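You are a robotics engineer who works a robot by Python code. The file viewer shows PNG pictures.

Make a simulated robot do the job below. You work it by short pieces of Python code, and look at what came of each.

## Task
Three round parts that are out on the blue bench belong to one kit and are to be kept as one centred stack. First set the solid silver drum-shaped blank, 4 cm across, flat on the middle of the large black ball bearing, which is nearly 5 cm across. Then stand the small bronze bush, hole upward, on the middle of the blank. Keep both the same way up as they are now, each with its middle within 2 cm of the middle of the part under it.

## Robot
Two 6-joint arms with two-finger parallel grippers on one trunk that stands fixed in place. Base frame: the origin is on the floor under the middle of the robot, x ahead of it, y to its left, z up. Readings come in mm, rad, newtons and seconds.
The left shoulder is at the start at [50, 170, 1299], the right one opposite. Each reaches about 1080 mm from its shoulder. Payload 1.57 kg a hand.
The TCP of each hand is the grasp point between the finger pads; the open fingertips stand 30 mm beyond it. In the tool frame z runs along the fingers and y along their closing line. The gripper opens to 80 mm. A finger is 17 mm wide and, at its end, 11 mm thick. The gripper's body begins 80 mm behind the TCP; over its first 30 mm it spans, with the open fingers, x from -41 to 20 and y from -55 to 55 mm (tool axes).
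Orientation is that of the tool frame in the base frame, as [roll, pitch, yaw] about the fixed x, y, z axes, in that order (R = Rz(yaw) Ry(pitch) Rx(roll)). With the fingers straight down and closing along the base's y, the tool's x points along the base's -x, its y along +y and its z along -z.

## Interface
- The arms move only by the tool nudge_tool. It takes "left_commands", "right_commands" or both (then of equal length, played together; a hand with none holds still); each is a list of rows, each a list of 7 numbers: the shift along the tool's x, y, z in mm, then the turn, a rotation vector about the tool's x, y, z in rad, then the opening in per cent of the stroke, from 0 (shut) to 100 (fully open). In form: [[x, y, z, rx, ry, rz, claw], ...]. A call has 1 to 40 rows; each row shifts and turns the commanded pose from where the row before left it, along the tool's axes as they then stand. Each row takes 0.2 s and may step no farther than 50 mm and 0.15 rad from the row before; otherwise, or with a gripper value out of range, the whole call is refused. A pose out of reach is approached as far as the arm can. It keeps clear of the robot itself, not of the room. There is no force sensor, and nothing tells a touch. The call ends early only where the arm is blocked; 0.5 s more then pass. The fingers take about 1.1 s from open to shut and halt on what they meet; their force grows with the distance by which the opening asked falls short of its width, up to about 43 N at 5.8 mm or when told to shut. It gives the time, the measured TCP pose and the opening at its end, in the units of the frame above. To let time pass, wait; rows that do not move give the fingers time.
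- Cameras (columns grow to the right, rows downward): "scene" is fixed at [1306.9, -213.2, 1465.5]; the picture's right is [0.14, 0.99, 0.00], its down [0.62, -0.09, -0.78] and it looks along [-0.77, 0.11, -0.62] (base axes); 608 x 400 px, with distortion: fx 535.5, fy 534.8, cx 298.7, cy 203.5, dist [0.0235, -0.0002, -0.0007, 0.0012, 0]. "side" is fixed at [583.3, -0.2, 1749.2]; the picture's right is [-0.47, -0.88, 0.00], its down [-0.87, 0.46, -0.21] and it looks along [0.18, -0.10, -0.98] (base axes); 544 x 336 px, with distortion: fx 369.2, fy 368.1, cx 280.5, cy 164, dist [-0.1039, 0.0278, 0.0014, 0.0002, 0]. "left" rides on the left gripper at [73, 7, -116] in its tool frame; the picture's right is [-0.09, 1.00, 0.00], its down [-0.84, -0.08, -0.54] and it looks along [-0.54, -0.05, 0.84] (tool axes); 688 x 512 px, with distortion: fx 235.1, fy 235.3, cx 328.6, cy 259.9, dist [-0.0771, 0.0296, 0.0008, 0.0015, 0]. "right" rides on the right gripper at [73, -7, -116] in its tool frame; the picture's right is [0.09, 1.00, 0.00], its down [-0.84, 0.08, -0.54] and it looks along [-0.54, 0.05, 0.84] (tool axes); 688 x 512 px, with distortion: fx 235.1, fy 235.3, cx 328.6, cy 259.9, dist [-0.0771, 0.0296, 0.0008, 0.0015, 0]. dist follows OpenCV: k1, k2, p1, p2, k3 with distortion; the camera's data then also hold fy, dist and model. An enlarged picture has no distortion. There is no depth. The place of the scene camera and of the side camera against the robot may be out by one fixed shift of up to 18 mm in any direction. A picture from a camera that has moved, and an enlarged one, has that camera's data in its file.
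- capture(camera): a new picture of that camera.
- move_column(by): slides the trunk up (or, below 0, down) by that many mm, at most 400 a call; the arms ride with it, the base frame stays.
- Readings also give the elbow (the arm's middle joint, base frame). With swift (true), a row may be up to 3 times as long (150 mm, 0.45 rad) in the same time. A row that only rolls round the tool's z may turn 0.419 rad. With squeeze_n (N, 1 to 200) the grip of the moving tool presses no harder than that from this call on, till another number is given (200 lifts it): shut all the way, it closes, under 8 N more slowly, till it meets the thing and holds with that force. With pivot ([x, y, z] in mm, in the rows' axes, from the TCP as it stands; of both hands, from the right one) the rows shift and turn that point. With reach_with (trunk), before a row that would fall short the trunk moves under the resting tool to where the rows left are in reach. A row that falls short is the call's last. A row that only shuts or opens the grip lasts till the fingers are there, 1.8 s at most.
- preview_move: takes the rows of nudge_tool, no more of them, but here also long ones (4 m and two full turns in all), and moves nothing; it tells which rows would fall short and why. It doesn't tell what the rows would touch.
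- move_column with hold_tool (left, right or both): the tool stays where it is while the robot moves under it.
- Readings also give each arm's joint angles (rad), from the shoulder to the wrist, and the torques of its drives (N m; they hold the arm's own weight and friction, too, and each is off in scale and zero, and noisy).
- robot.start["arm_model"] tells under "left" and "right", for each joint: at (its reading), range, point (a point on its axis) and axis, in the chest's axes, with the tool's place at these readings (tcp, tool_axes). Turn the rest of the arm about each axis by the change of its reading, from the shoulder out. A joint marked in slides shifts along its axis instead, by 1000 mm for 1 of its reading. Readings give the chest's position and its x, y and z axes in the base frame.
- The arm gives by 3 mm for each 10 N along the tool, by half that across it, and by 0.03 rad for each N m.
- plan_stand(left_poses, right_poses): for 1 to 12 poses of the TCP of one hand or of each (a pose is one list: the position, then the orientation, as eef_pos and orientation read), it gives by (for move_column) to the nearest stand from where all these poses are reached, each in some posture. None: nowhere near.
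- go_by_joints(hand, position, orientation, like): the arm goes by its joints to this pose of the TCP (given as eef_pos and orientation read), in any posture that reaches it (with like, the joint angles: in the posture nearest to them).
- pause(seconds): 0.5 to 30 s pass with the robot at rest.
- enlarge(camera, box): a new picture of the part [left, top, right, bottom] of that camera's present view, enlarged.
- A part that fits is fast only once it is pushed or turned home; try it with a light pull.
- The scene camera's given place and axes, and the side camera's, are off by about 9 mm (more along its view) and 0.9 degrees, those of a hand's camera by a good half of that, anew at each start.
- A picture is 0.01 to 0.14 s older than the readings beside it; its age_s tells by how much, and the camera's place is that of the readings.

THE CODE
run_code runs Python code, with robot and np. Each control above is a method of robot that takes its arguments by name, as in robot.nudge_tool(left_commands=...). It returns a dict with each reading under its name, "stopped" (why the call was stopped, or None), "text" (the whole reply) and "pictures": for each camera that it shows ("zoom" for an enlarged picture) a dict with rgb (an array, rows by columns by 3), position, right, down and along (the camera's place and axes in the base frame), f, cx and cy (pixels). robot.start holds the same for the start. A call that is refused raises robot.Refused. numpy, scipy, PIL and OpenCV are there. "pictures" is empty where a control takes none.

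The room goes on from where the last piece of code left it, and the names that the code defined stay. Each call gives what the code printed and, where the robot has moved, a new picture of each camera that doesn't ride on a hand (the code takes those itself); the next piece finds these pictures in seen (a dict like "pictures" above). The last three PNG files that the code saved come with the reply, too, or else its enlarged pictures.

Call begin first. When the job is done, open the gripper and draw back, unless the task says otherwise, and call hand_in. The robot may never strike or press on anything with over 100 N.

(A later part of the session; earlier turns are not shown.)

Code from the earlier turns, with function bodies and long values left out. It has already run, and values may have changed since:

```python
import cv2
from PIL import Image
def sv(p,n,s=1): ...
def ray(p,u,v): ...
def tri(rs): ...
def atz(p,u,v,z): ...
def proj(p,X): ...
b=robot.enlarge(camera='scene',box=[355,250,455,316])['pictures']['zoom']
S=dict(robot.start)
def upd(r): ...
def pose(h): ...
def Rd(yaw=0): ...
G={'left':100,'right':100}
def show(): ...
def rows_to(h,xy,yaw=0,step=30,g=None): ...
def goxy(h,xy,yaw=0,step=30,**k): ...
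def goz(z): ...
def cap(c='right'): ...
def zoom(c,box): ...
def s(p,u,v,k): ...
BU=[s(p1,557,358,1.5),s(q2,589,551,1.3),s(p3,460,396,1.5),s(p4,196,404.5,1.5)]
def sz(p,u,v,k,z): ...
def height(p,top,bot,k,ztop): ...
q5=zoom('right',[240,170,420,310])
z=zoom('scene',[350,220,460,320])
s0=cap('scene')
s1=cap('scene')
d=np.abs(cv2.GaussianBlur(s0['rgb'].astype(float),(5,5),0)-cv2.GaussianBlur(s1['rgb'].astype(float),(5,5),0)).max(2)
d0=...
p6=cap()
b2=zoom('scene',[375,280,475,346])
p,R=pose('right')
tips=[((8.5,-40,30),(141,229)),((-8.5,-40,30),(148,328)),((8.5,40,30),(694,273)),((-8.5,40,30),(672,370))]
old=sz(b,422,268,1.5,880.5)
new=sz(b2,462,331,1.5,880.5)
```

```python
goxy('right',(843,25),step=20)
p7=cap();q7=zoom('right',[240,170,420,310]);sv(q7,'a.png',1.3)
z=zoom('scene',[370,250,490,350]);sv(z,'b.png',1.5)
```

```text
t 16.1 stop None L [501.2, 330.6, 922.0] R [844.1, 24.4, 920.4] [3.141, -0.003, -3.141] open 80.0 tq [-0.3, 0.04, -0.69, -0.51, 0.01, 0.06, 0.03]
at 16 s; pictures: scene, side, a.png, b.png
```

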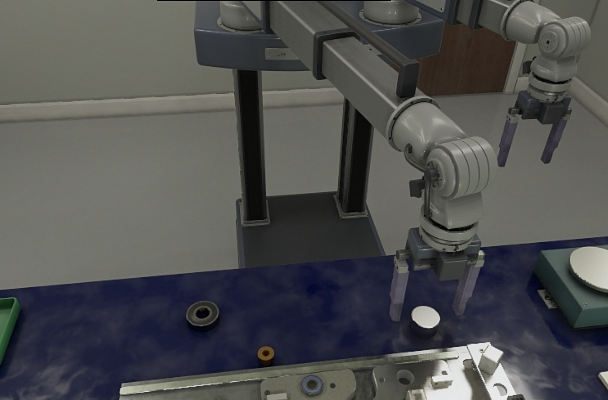

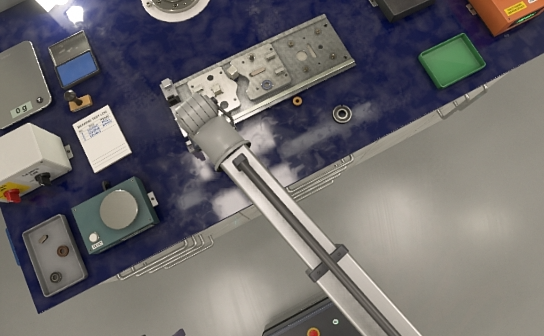

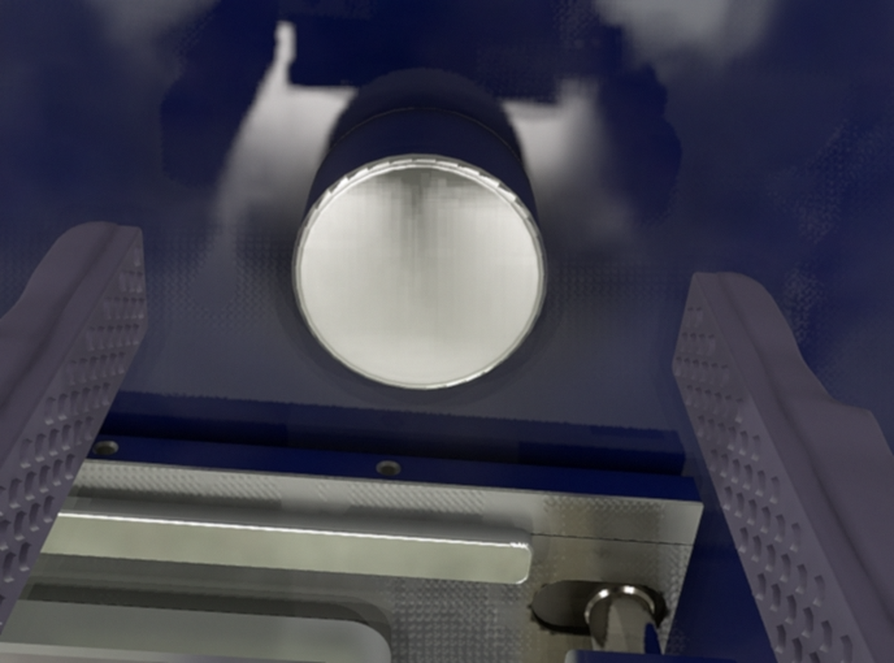

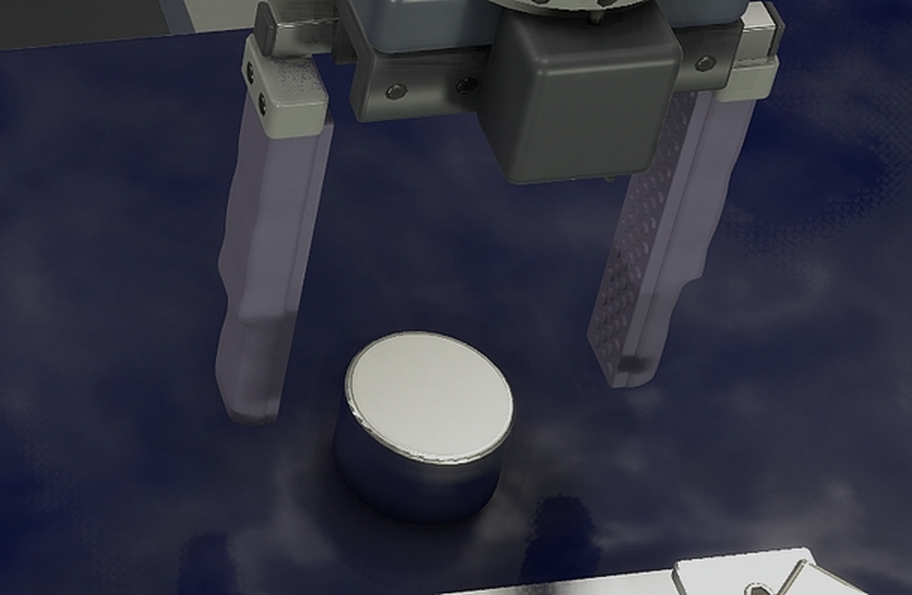

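```python
def circ(p,pts,k,z):
    P=np.array([sz(p,u,v,k,z)[:2] for u,v in pts])
    A=np.c_[2*P,np.ones(len(P))];c=np.linalg.lstsq(A,(P**2).sum(1),rcond=None)[0]
    return c[:2].round(1),round(2*np.sqrt(c[2]+c[0]**2+c[1]**2),1)
print(circ(q7,[(293,268),(420,155),(546,272),(424,390)],1.3,879.5))
print(tri([s(p6,499.5,456,1.5),s(q7,420,274,1.3)]))
goz(894)
q8=zoom('right',[240,170,420,330]);sv(q8,'a.png',1.3)
z=zoom('scene',[370,270,490,360]);sv(z,'b.png',1.5)
```

```text
(array([845.4,  20.6]), np.float64(40.2))
(array([844.1,  20.8, 880. ]), [0.2, 0.2])
t 17.1 stop None L [501.5, 331.2, 893.8] R [843.1, 25.1, 893.7] [3.141, -0.001, -3.141] open 80.0 tq [-0.37, 0.03, 0.25, 0.25, -0.02, -0.04, 0.03]
at 17 s; pictures: scene, side, a.png, b.png
```

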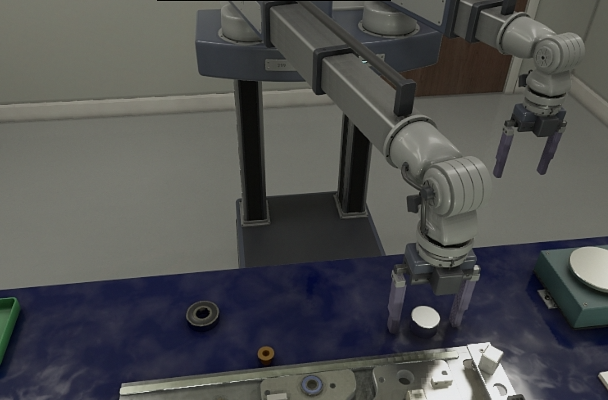

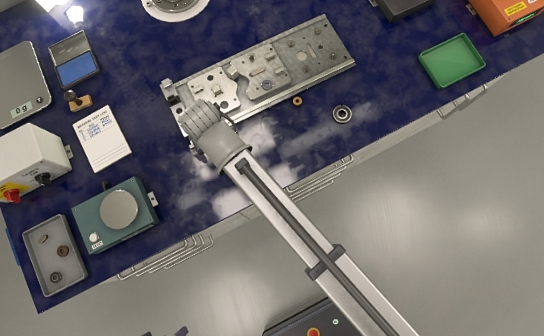

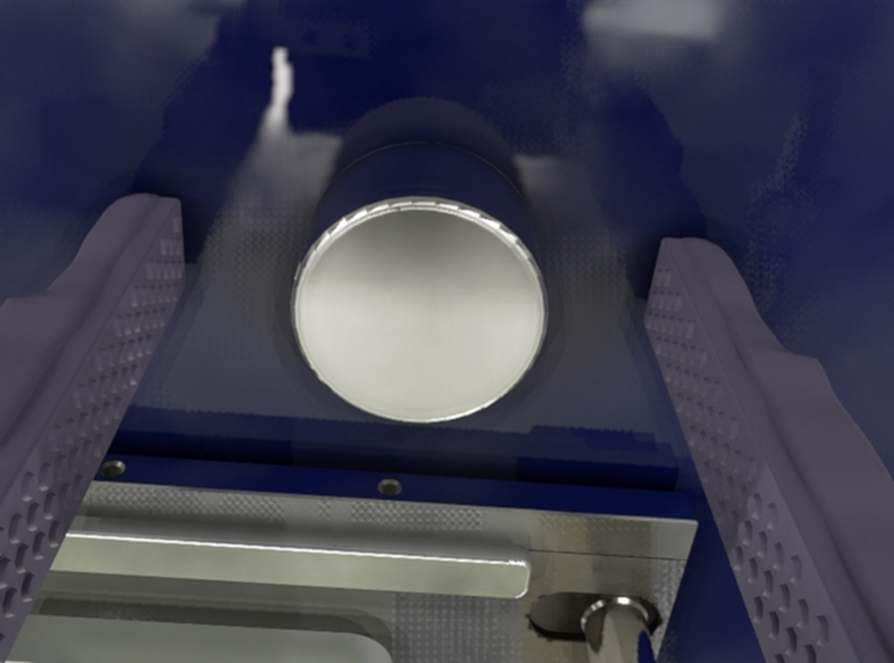

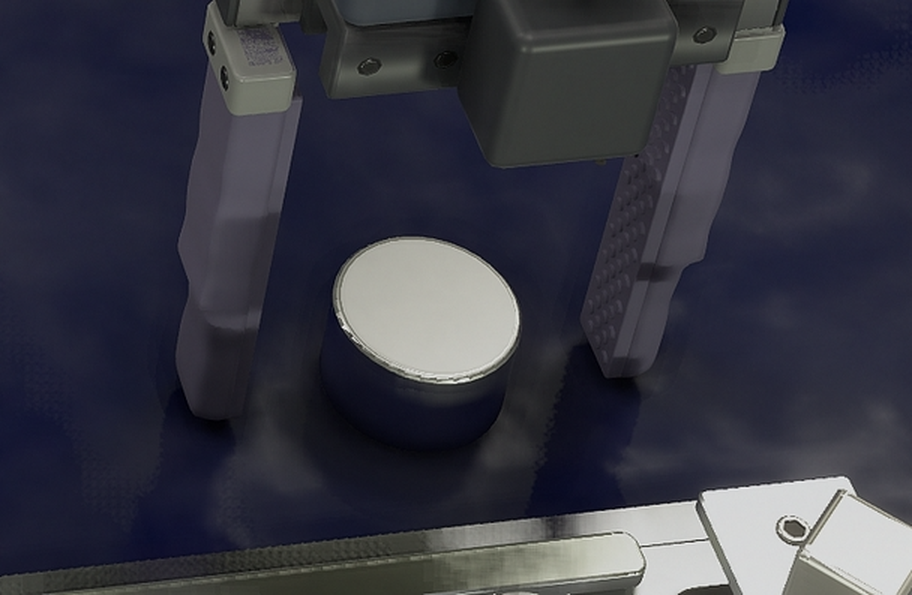

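```python
print(circ(q8,[(291,305),(418,197),(548,312),(424,423)],1.3,879.5))
def grip(g,n=1,**k):
    G['right']=g
    r=upd(robot.nudge_tool(right_commands=[[0,0,0,0,0,0,g]]*n,**k));show();return r
grip(0,2,squeeze_n=35)
zgrip=S['right_eef_pos'][2]
q9=zoom('right',[240,170,420,330])
if 35<S['right_opening']<42:
    goz(950)
q10=zoom('right',[240,170,420,330]);Image.fromarray(np.hstack([q9['rgb'],q10['rgb']])).save('a.png')
z=zoom('scene',[370,230,510,360]);sv(z,'b.png',1.5)
```

```text
(array([844.3,  21. ]), np.float64(40.6))
t 19.1 stop None L [501.4, 331.1, 893.8] R [842.9, 24.5, 894.3] [3.136, 0.003, -3.14] open 38.9 tq [-0.5, 0.02, 0.73, 0.72, -0.05, 0.08, 0.03]
t 20.2 stop None L [501.5, 332.2, 950.1] R [843.1, 24.4, 950.3] [3.136, 0.005, -3.14] open 38.9 tq [0.49, 0.03, 0.03, 0.23, 0.09, 0.03, -0.02]
at 20 s; pictures: scene, side, a.png, b.png
```

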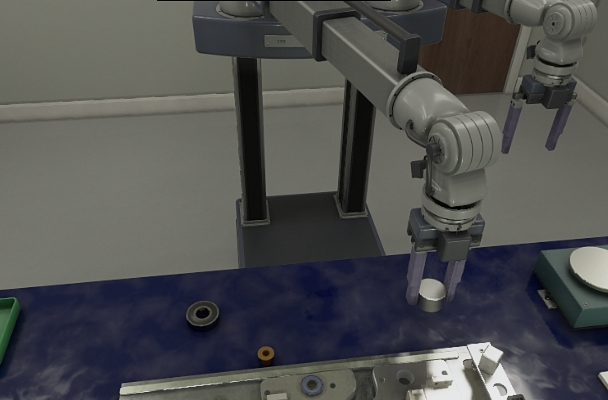

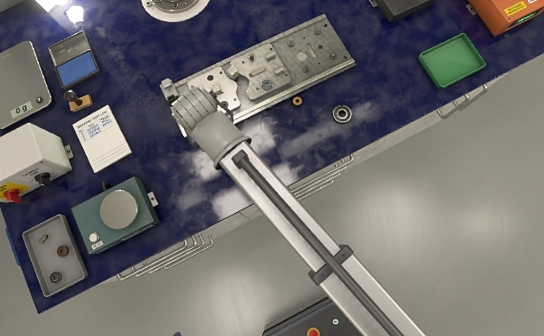

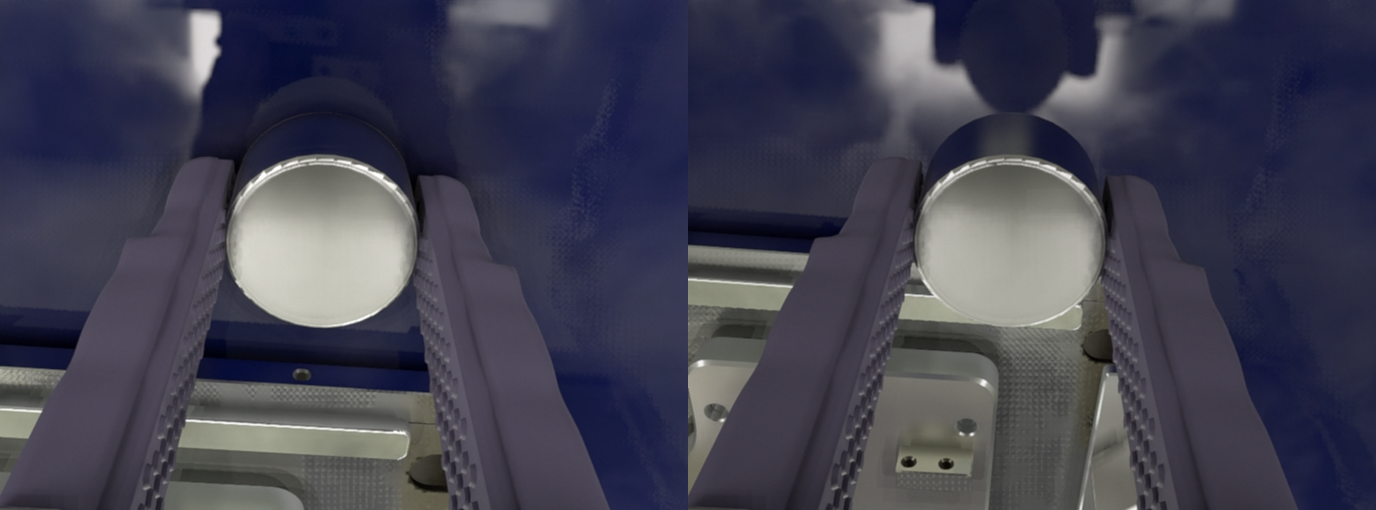

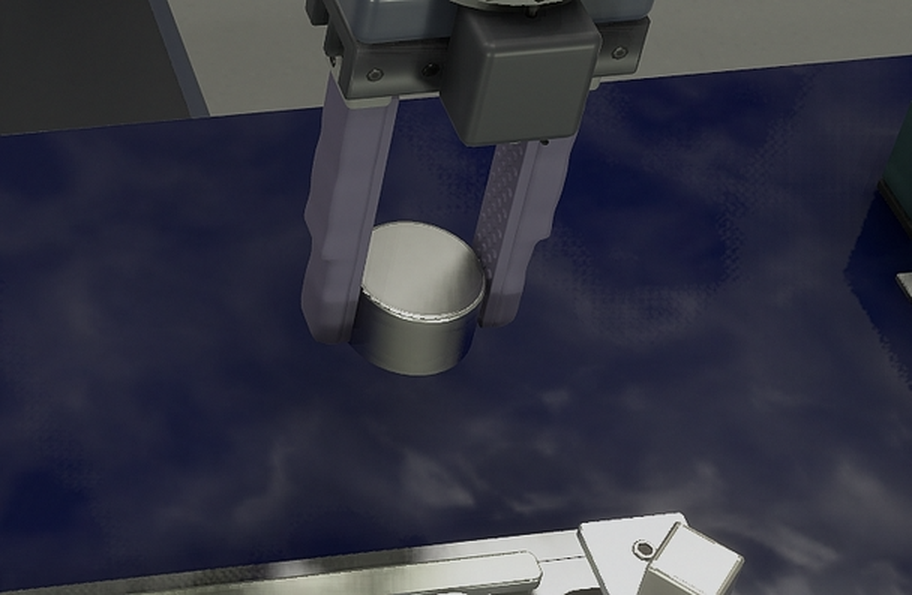

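```python
goxy('right',(825,-288),step=20)
q11=zoom('right',[240,120,420,310]);sv(q11,'a.png',1.5)
z=zoom('scene',[150,240,300,375]);sv(z,'b.png',1.5)
```

```text
t 24.0 stop None L [501.7, 331.0, 949.5] R [825.9, -288.9, 949.8] [3.141, -0.005, -3.141] open 38.9 tq [0.31, 0.03, 0.26, -0.28, -0.04, -0.02, 0.01]
at 24 s; pictures: scene, side, a.png, b.png
```

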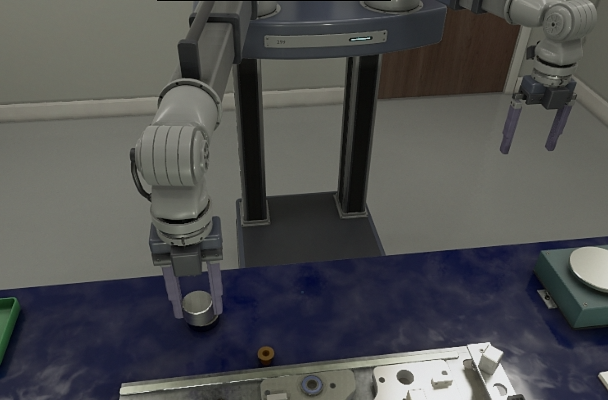

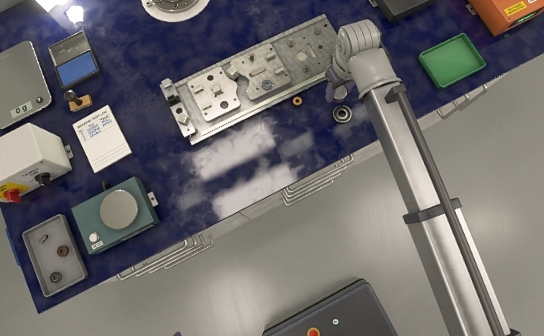

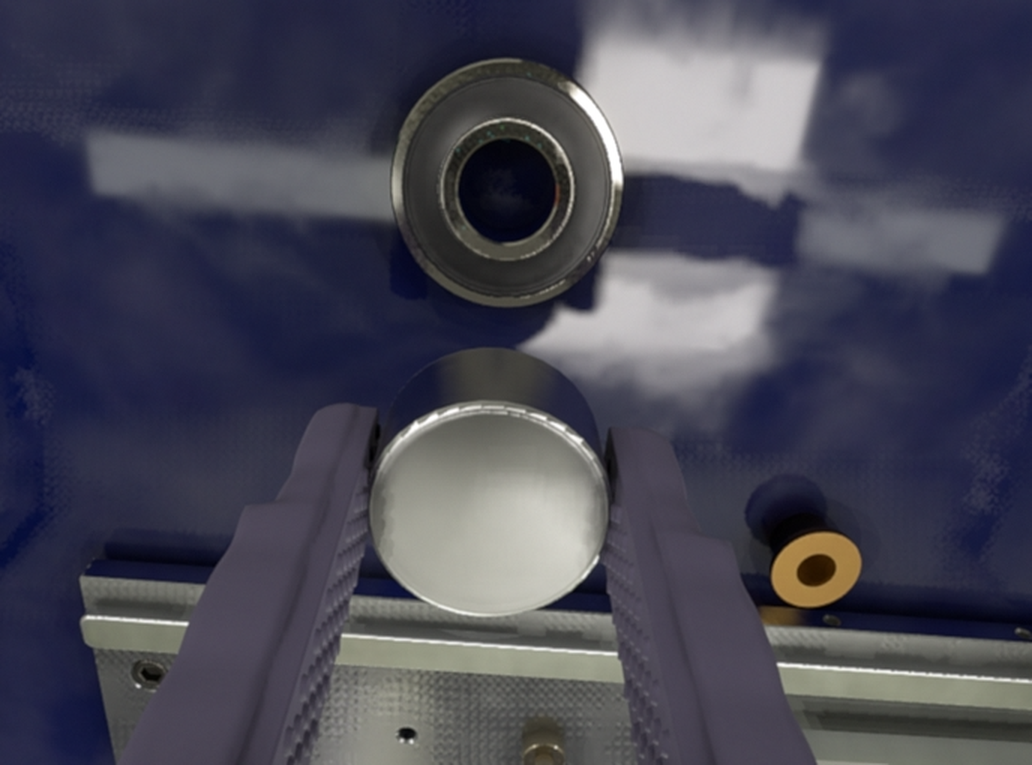

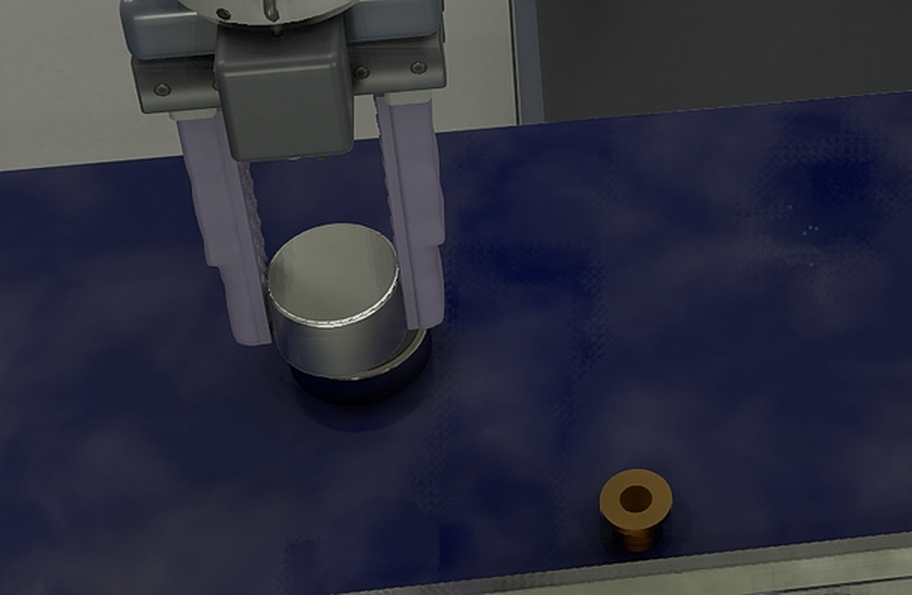

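```python
cb=circ(q11,[(390,178),(508,58),(624,188),(506,307)],1.5,871);print('bearing',cb)
p,R=pose('right')
ch=circ(q11,[(370,505),(492,400),(609,515),(490,616)],1.5,p[2]-14.5);print('held',ch,ch[0]-p[:2])
print('bush',sz(q11,816,569,1.5,872.5))
tgt=cb[0]-(ch[0]-p[:2])+np.array([0,0.7]);print(tgt)
goxy('right',tgt,step=12)
goz(zgrip+14+8)
q12=zoom('right',[240,150,420,310]);sv(q12,'a.png',1.3)
z=zoom('scene',[160,275,250,345]);sv(z,'b.png',1.5)
```

```text
bearing (array([ 788.4, -294.7]), np.float64(47.2))
held (array([ 827.6, -293.9]), np.float64(40.2)) [ 1.7 -5. ]
bush [ 870.76766916 -208.96221241  872.5       ]
[ 786.7 -289. ]
t 25.6 stop None L [501.6, 330.9, 949.6] R [785.7, -290.0, 950.0] [-3.139, 0.003, -3.141] open 38.9 tq [-0.23, 0.02, 0.11, 0.13, 0.0, -0.01, 0.01]
t 26.5 stop None L [501.7, 331.3, 915.1] R [787.0, -285.6, 915.5] [-3.139, 0.003, -3.141] open 38.9 tq [0.54, 0.03, -0.36, -0.19, -0.02, -0.03, -0.03]
at 26 s; pictures: scene, side, a.png, b.png
```

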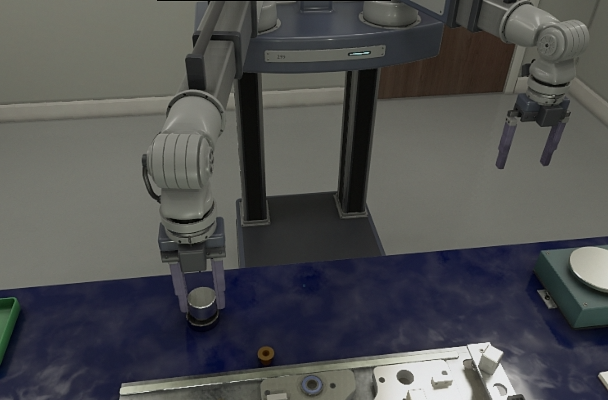

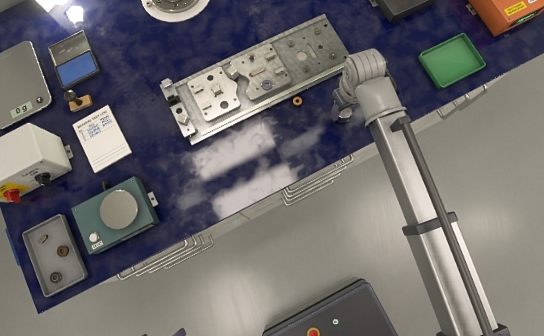

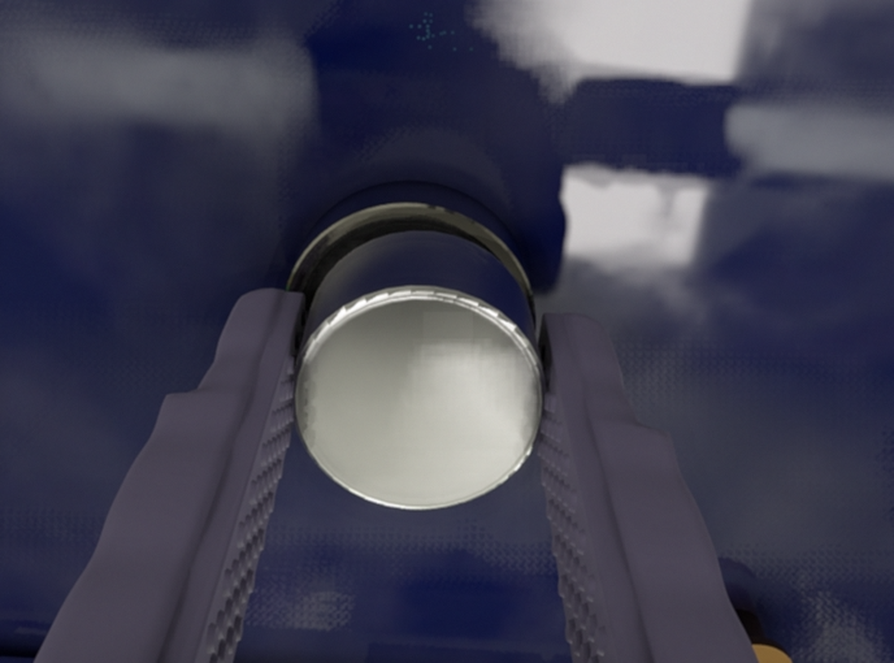

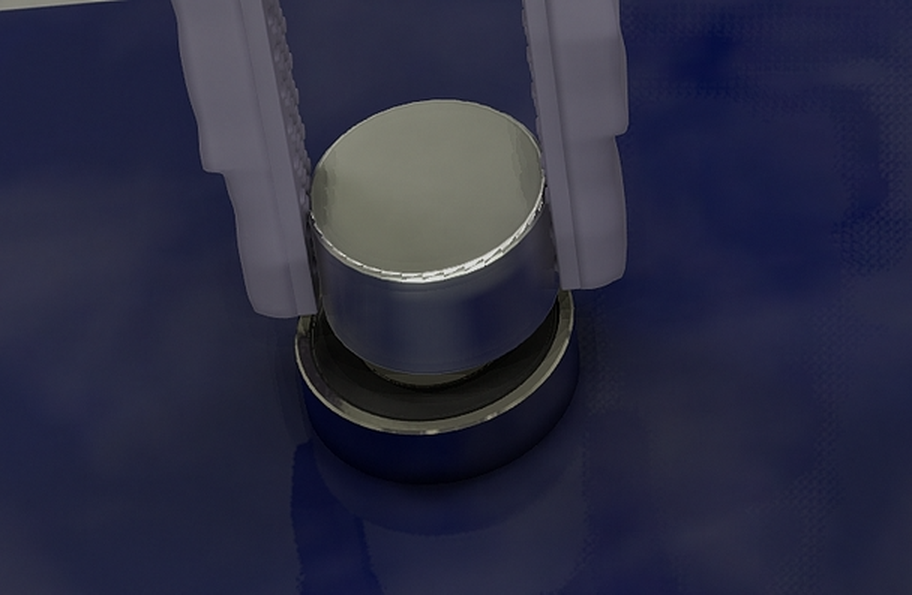

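```python
p,R=pose('right')
print('bearing',circ(q12,[(287,287),(330,228),(410,203),(490,230),(535,305)],1.3,871))
print('held',circ(q12,[(295,393),(418,286),(544,402),(418,510)],1.3,p[2]-14.5))
upd(robot.pause(seconds=0.5));show()
goxy('right',(786.7,-289),step=5)
goz(zgrip+14+3)
q13=zoom('right',[240,150,420,310]);sv(q13,'a.png',1.3)
z=zoom('scene',[160,275,250,345]);sv(z,'b.png',1.5)
```

```text
bearing (array([ 789.4, -293. ]), np.float64(46.9))
held (array([ 788.9, -290.7]), np.float64(40.1))
t 27.0 stop None L [501.4, 332.2, 915.4] R [787.0, -286.6, 916.5] [-3.139, 0.003, -3.141] open 38.9 tq [0.16, 0.03, 0.17, 0.24, -0.02, -0.01, 0.01]
t 27.7 stop None L [501.4, 332.2, 915.4] R [784.5, -288.5, 915.3] [-3.139, 0.003, -3.141] open 38.9 tq [0.16, 0.02, -0.22, -0.17, -0.06, 0.04, 0.02]
t 28.2 stop None L [501.2, 331.8, 912.7] R [786.5, -288.8, 912.6] [-3.139, 0.003, -3.141] open 38.9 tq [-0.07, 0.03, 0.33, 0.24, -0.03, 0.0, 0.02]
at 28 s; pictures: scene, side, a.png, b.png
```

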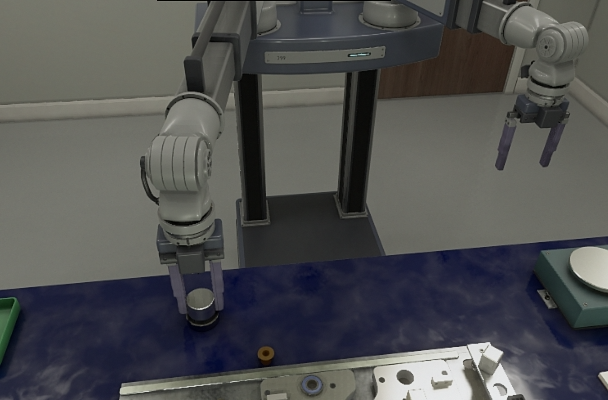

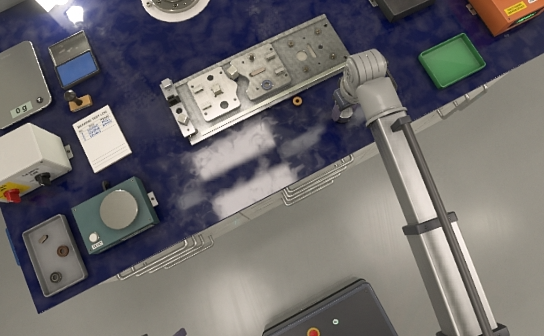

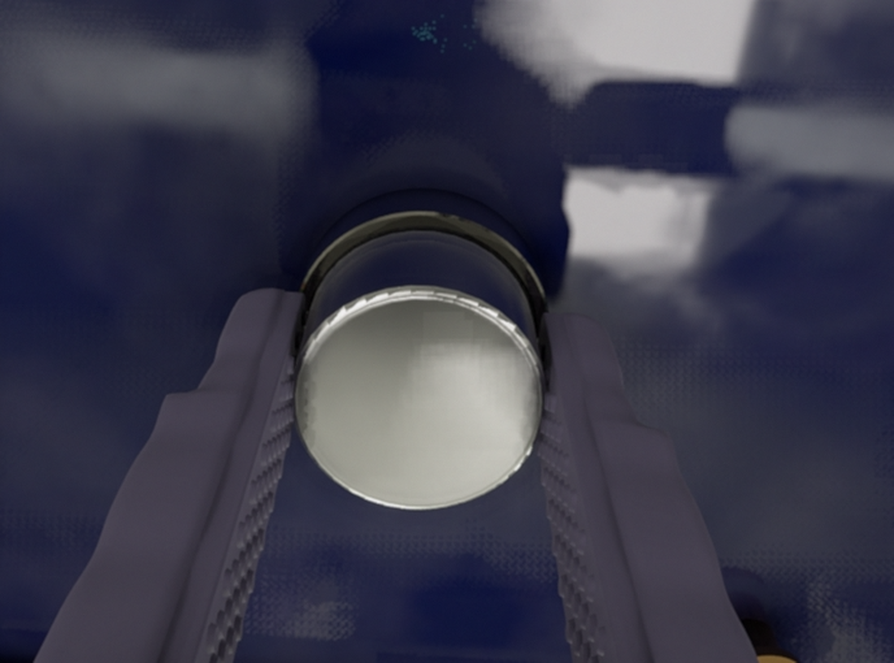

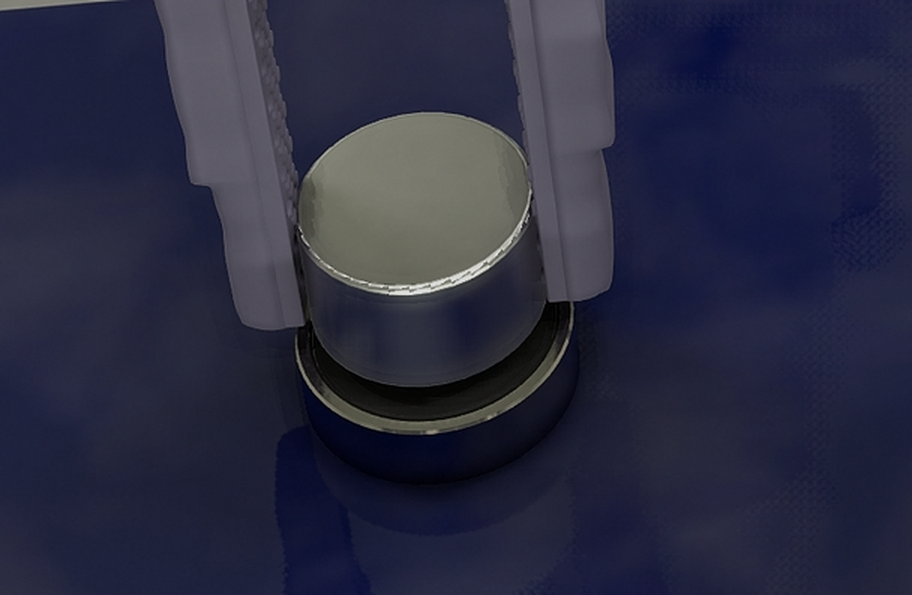

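```python
upd(robot.nudge_tool(right_commands=[[-0.5,0.8,0,0,0,0,0]]));show()
ims=[]
for dz in(0,-2.5,-2,-1.5):
    if dz: upd(robot.move_column(by=dz));upd(robot.pause(seconds=0.5));show()
    ims.append(zoom('scene',[175,280,235,335])['rgb'])
print(ims[0].shape)
Image.fromarray(np.vstack([np.hstack(ims[:2]),np.hstack(ims[2:])])).save('a.png')
q14=zoom('right',[240,150,420,310]);sv(q14,'b.png',1.3)
```

```text
t 28.5 stop None L [501.1, 331.8, 913.0] R [786.4, -288.7, 913.0] [-3.139, 0.003, -3.141] open 38.9 tq [-0.15, 0.03, -0.3, -0.28, 0.0, 0.0, 0.02]
t 29.8 stop None L [501.9, 330.7, 909.0] R [786.0, -288.5, 909.7] [-3.139, 0.003, -3.141] open 38.9 tq [0.07, 0.02, 0.05, 0.1, -0.01, 0.0, 0.01]
t 31.1 stop None L [502.1, 331.3, 907.6] R [786.5, -289.6, 908.7] [-3.139, 0.003, -3.141] open 38.9 tq [-0.35, 0.03, -2.22, -1.99, 0.06, -0.46, 0.0]
t 32.5 stop None L [500.1, 332.1, 907.0] R [786.5, -289.6, 908.4] [-3.138, 0.005, -3.141] open 38.9 tq [-0.73, 0.03, -5.5, -4.67, 0.16, -1.21, 0.02]
(397, 608, 3)
at 32 s; pictures: scene, side, a.png, b.png
```

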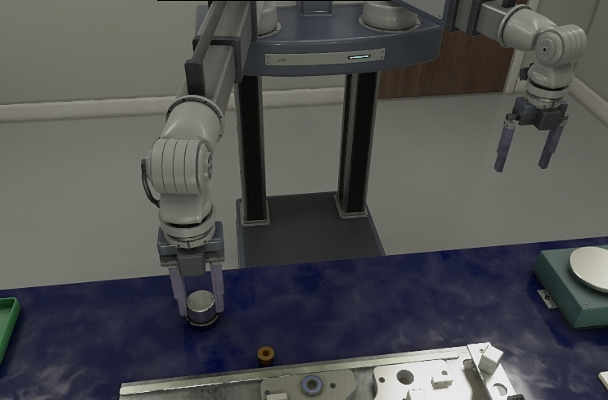

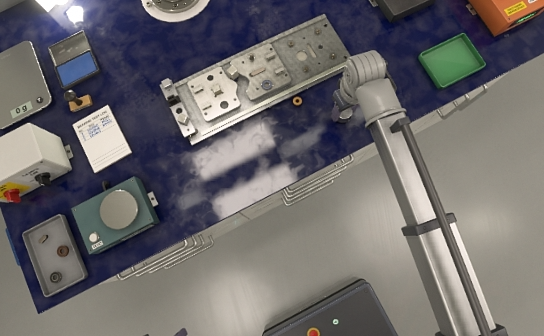

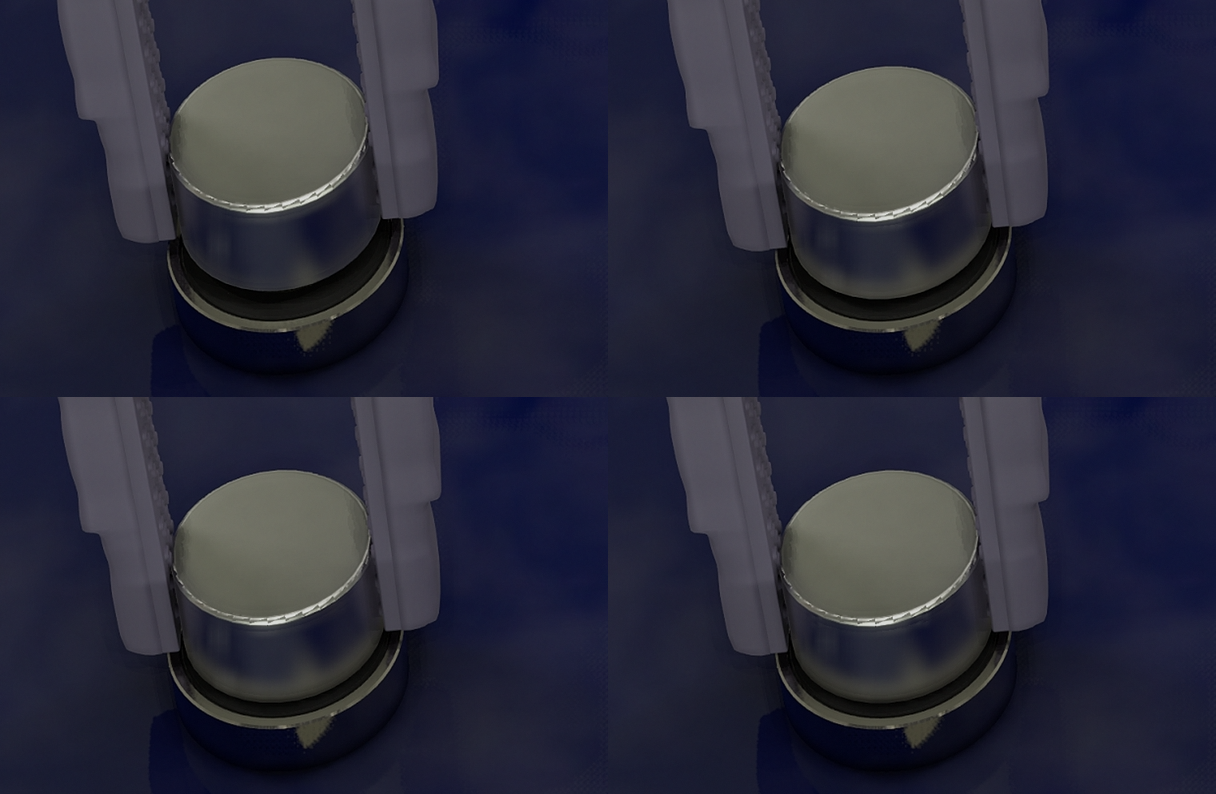

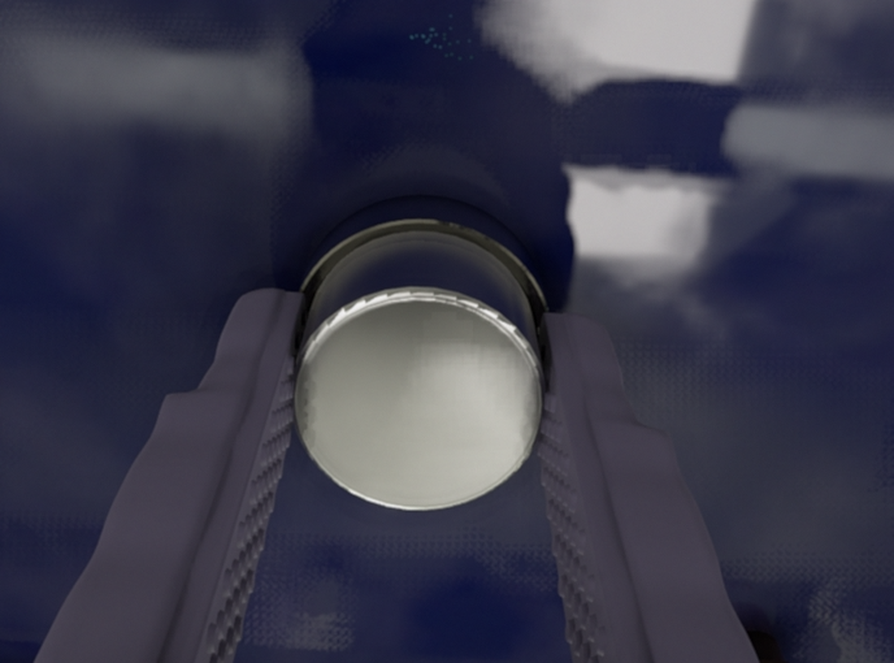

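```python
G['right']=90
upd(robot.nudge_tool(right_commands=[[0,0,0,0,0,0,g] for g in(52,58,70,90)]));show()
goz(955)
q15=zoom('right',[240,140,440,320]);sv(q15,'a.png',1.3)
z=zoom('scene',[165,270,295,375]);sv(z,'b.png',1.5)
```

```text
t 33.8 stop None L [501.5, 330.4, 906.3] R [787.3, -288.8, 905.2] [3.142, -0.005, 3.141] open 72.6 tq [0.06, 0.04, -0.19, -0.1, -0.02, -0.01, 0.01]
t 35.1 stop None L [501.0, 330.4, 955.1] R [786.0, -289.0, 955.3] [3.142, -0.005, 3.141] open 72.6 tq [-0.27, 0.04, 0.17, 0.21, -0.03, -0.04, 0.02]
at 35 s; pictures: scene, side, a.png, b.png
```

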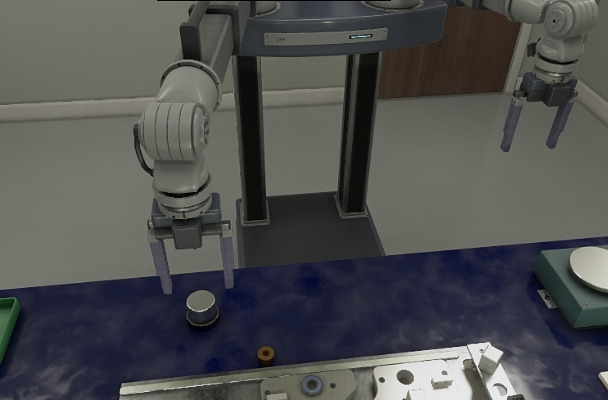

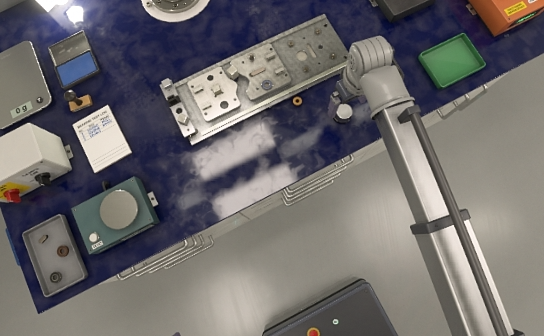

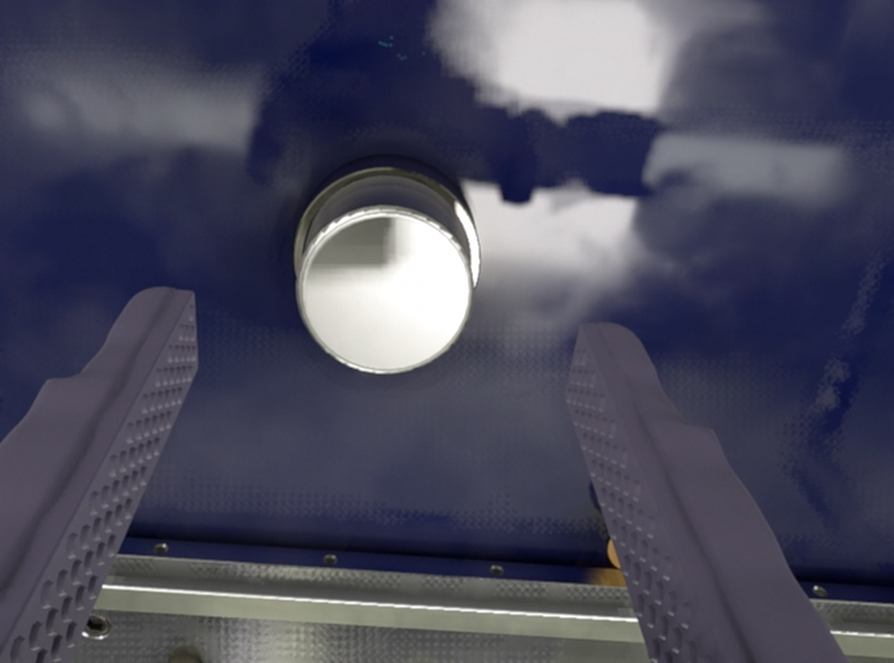

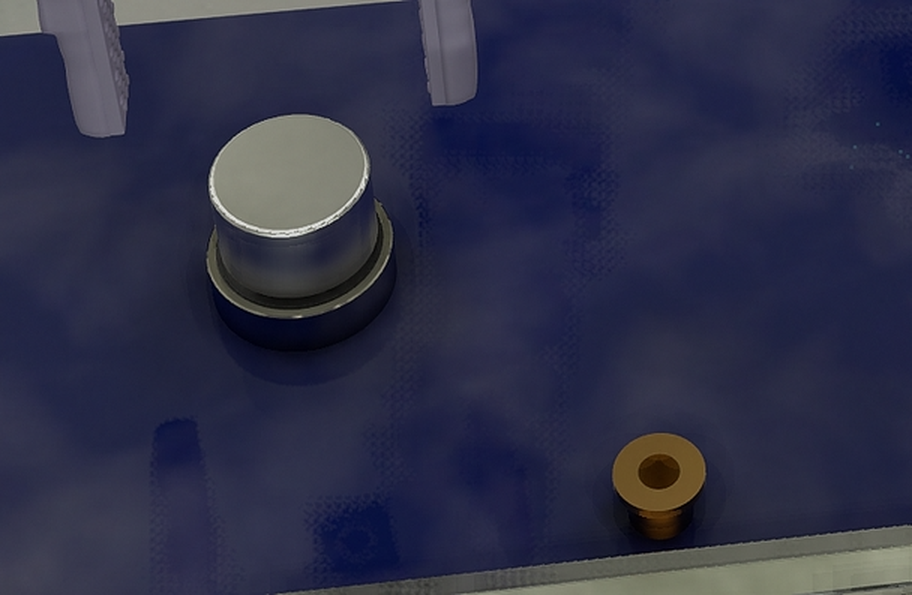

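```python
print('blank top',circ(q15,[(297,286),(385,207),(473,292),(385,374)],1.3,894))
G['right']=60
goxy('right',(869,-204),step=20)
q16=zoom('right',[260,170,400,300]);
goz(925)
q17=zoom('right',[260,170,400,300]);Image.fromarray(np.hstack([q16['rgb'],q17['rgb']])).save('a.png')
z=zoom('scene',[215,305,325,390]);sv(z,'b.png',1.5)
```

```text
blank top (array([ 787.8, -294.5]), np.float64(40.0))
t 36.9 stop None L [501.0, 330.4, 955.2] R [868.5, -202.5, 955.8] [-3.139, -0.002, 3.141] open 48.2 tq [0.54, 0.03, -0.16, -0.15, 0.08, 0.07, -0.03]
t 37.9 stop None L [502.0, 329.9, 926.0] R [868.6, -203.1, 925.1] [-3.141, -0.002, 3.141] open 48.2 tq [-0.21, 0.02, -0.09, -0.03, -0.02, -0.01, 0.01]
at 38 s; pictures: scene, side, a.png, b.png
```

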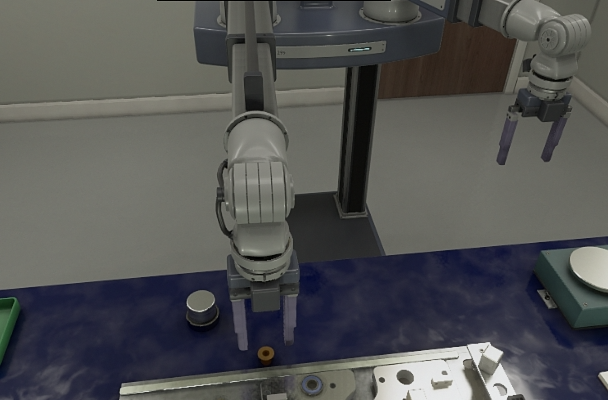

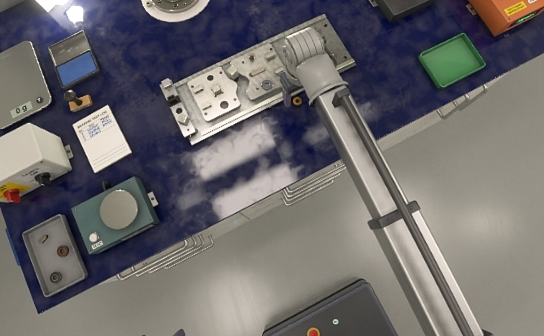

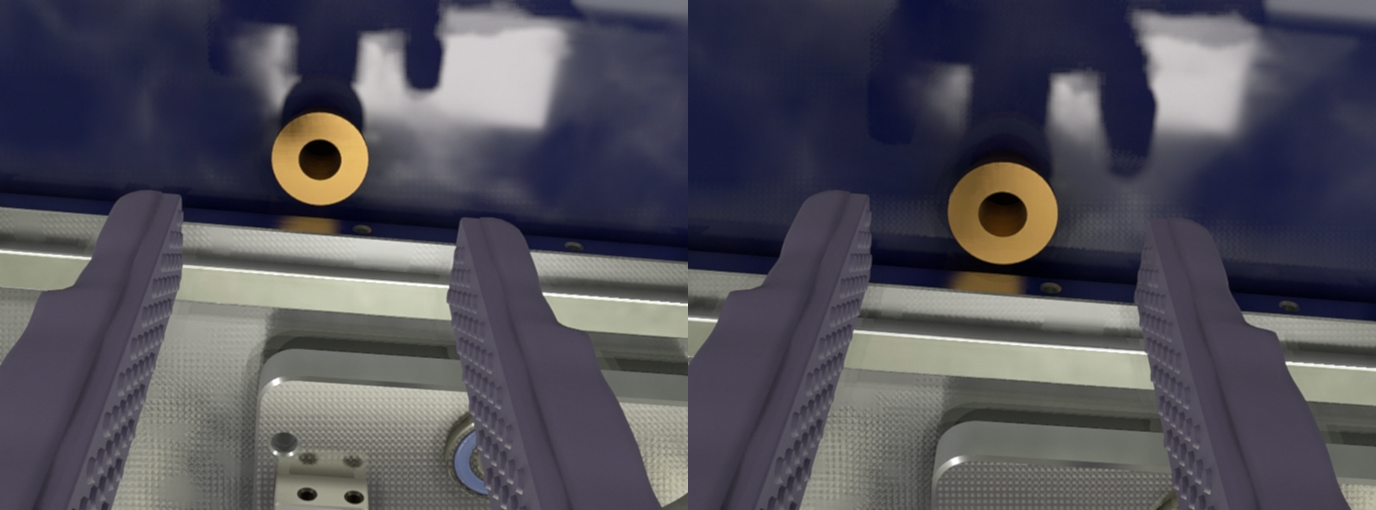

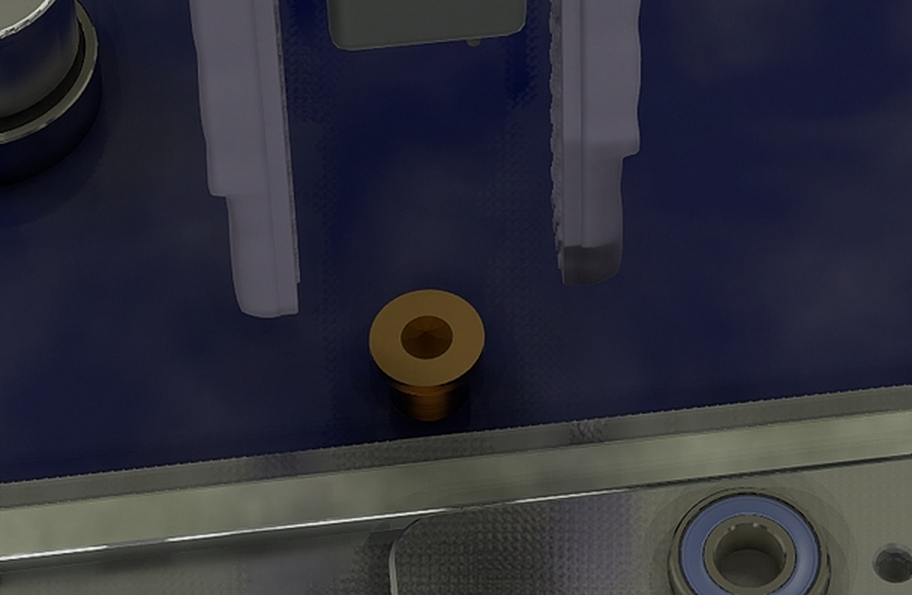

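```python
T=tri(BU+[s(q11,816,569,1.5),s(q16,320,159.5,1),s(q17,1002.5-688,214.5,1)]);print(T)
for zz in(870,872,874):
    print(zz,circ(q17,[(948-688,212),(1003-688,162),(1058-688,215),(1002-688,264)],1,zz),circ(q16,[(272,157),(320,112),(368,160),(319,205)],1,zz))
print('rail hole',tri([s(q16,362,230,1),s(q17,1050-688,289,1),s(q11,832,620,1.5)]))
for zz in(857,865): print('edge',sz(q17,1000-688,293,1,zz),sz(q17,1000-688,272,1,zz))
print(height(z,(428,385),(429,388),1.5,872))
Tt=sz(z,427,337,1.5,872);print(Tt)
for h in(12,14,16,18):
    print(h,proj(z,Tt+np.array([8,0,-h]))*1.5)
```

```text
(array([ 871.1, -208.4,  872.4]), [1.4, 0.3, 0.5, 1.2, 0.5, 0.3, 0.9])
870 (array([ 871.8, -209.1]), np.float64(22.6)) (array([ 872.3, -208.2]), np.float64(22.6))
872 (array([ 870.9, -209.1]), np.float64(22.3)) (array([ 871.5, -208.2]), np.float64(22.4))
874 (array([ 870. , -209.1]), np.float64(22.1)) (array([ 870.8, -208.2]), np.float64(22.1))
rail hole (array([ 891.5, -196.7,  864.5]), [0.6, 0.6, 0.1])
edge [ 897.35555509 -208.15126563  857.        ] [ 891.87849851 -208.55634208  857.        ]
edge [ 892.9187942  -208.27006561  865.        ] [ 887.67845536 -208.6576347   865.        ]
(array([ 886.64235051, -198.06697613,  872.        ]), array([ 886.64778103, -197.91764114,  871.05132089]))
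[ 876.07364762 -197.30437303  872.        ]
12 [[433.09399332 411.06205493]]
14 [[433.48922001 417.39402896]]
16 [[433.88305761 423.7037482 ]]
18 [[434.27551343 429.99132977]]
at 38 s; pictures: none, as the robot has not moved
```

```python
goxy('right',(870.8,-204.5),step=5)
goz(894.5)
upd(robot.pause(seconds=0.5));show()
q18=zoom('right',[260,170,400,300]);sv(q18,'a.png',1.3)
z=zoom('scene',[225,315,305,380]);sv(z,'b.png',1.5)
```

```text
t 38.7 stop None L [501.8, 330.1, 925.9] R [871.3, -204.9, 925.8] [-3.138, 0.008, -3.141] open 48.2 tq [0.38, 0.03, -0.16, -0.1, 0.0, -0.01, -0.02]
t 39.5 stop None L [501.3, 330.8, 893.0] R [870.9, -204.0, 892.7] [-3.14, 0.008, -3.141] open 48.2 tq [-0.18, 0.04, -0.09, 0.17, 0.0, 0.0, 0.01]
t 40.0 stop None L [501.1, 329.8, 894.6] R [870.2, -205.4, 894.4] [-3.138, 0.008, -3.141] open 48.2 tq [-0.19, 0.03, 0.22, 0.29, -0.03, -0.02, 0.01]
at 40 s; pictures: scene, side, a.png, b.png
```

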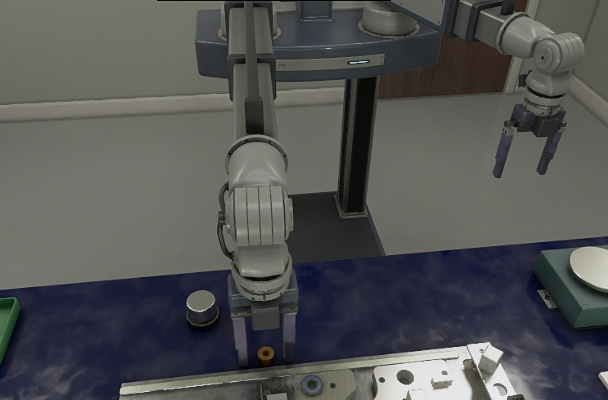

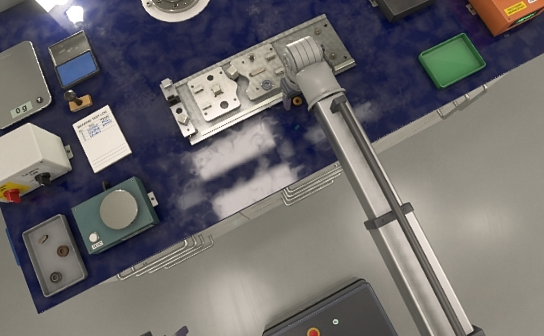

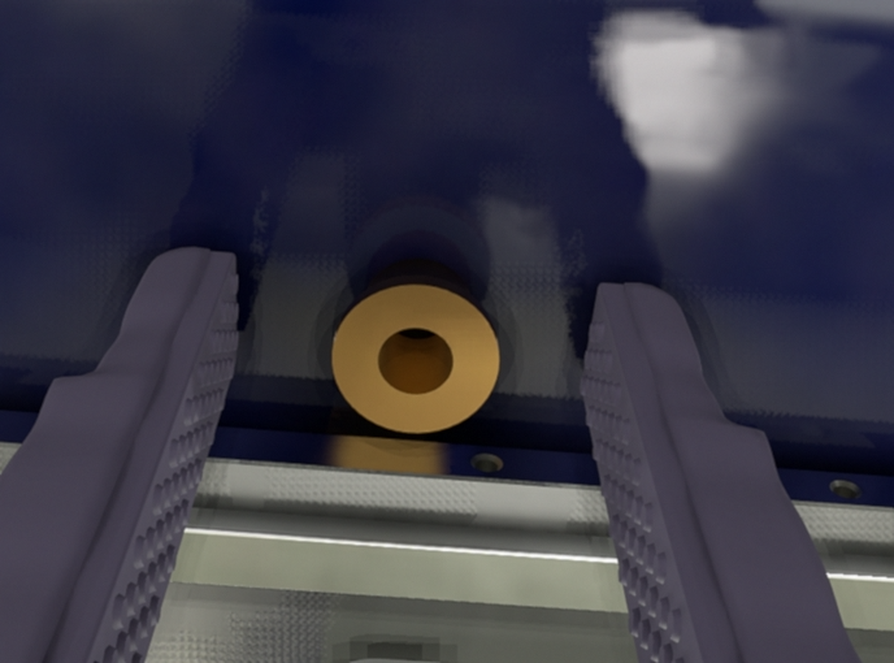

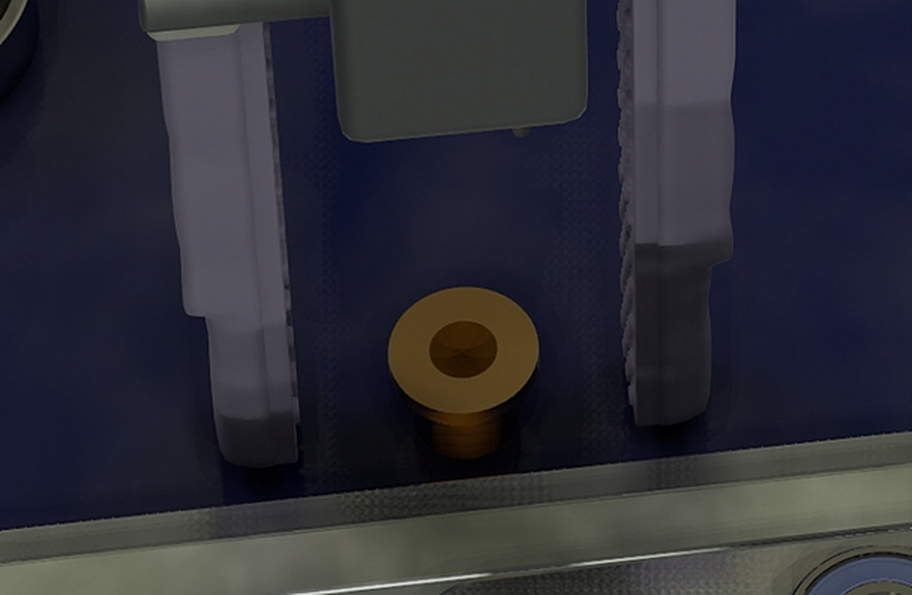

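```python
print(circ(q18,[(332,355),(416,284),(500,360),(416,433)],1.3,872.5))
G['right']=0
upd(robot.nudge_tool(right_commands=[[0,0,0,0,0,0,38]]));show()
grip(0,2,squeeze_n=15)
zg2=S['right_eef_pos'][2]
q19=zoom('right',[260,170,400,300])
if 17<S['right_opening']<24:
    goz(955)
q20=zoom('right',[260,170,400,300]);Image.fromarray(np.hstack([q19['rgb'],q20['rgb']])).save('a.png')
z=zoom('scene',[175,280,305,375]);sv(z,'b.png',1.5)
```

```text
(array([ 871.4, -208.7]), np.float64(22.2))
t 41.3 stop None L [501.1, 329.8, 894.6] R [870.7, -205.9, 894.4] [-3.14, 0.005, 3.141] open 30.6 tq [-0.41, 0.02, 0.21, 0.24, 0.01, -0.01, 0.02]
t 42.8 stop None L [501.1, 329.8, 894.6] R [871.5, -206.1, 894.6] [-3.14, 0.003, 3.14] open 21.3 tq [-0.51, 0.03, 0.22, -0.1, -0.01, -0.04, 0.05]
t 44.1 stop None L [502.0, 330.2, 953.9] R [871.0, -204.3, 953.7] [-3.14, 0.005, 3.14] open 21.3 tq [-0.2, 0.03, 0.14, -0.07, -0.03, -0.01, 0.02]
at 44 s; pictures: scene, side, a.png, b.png
```

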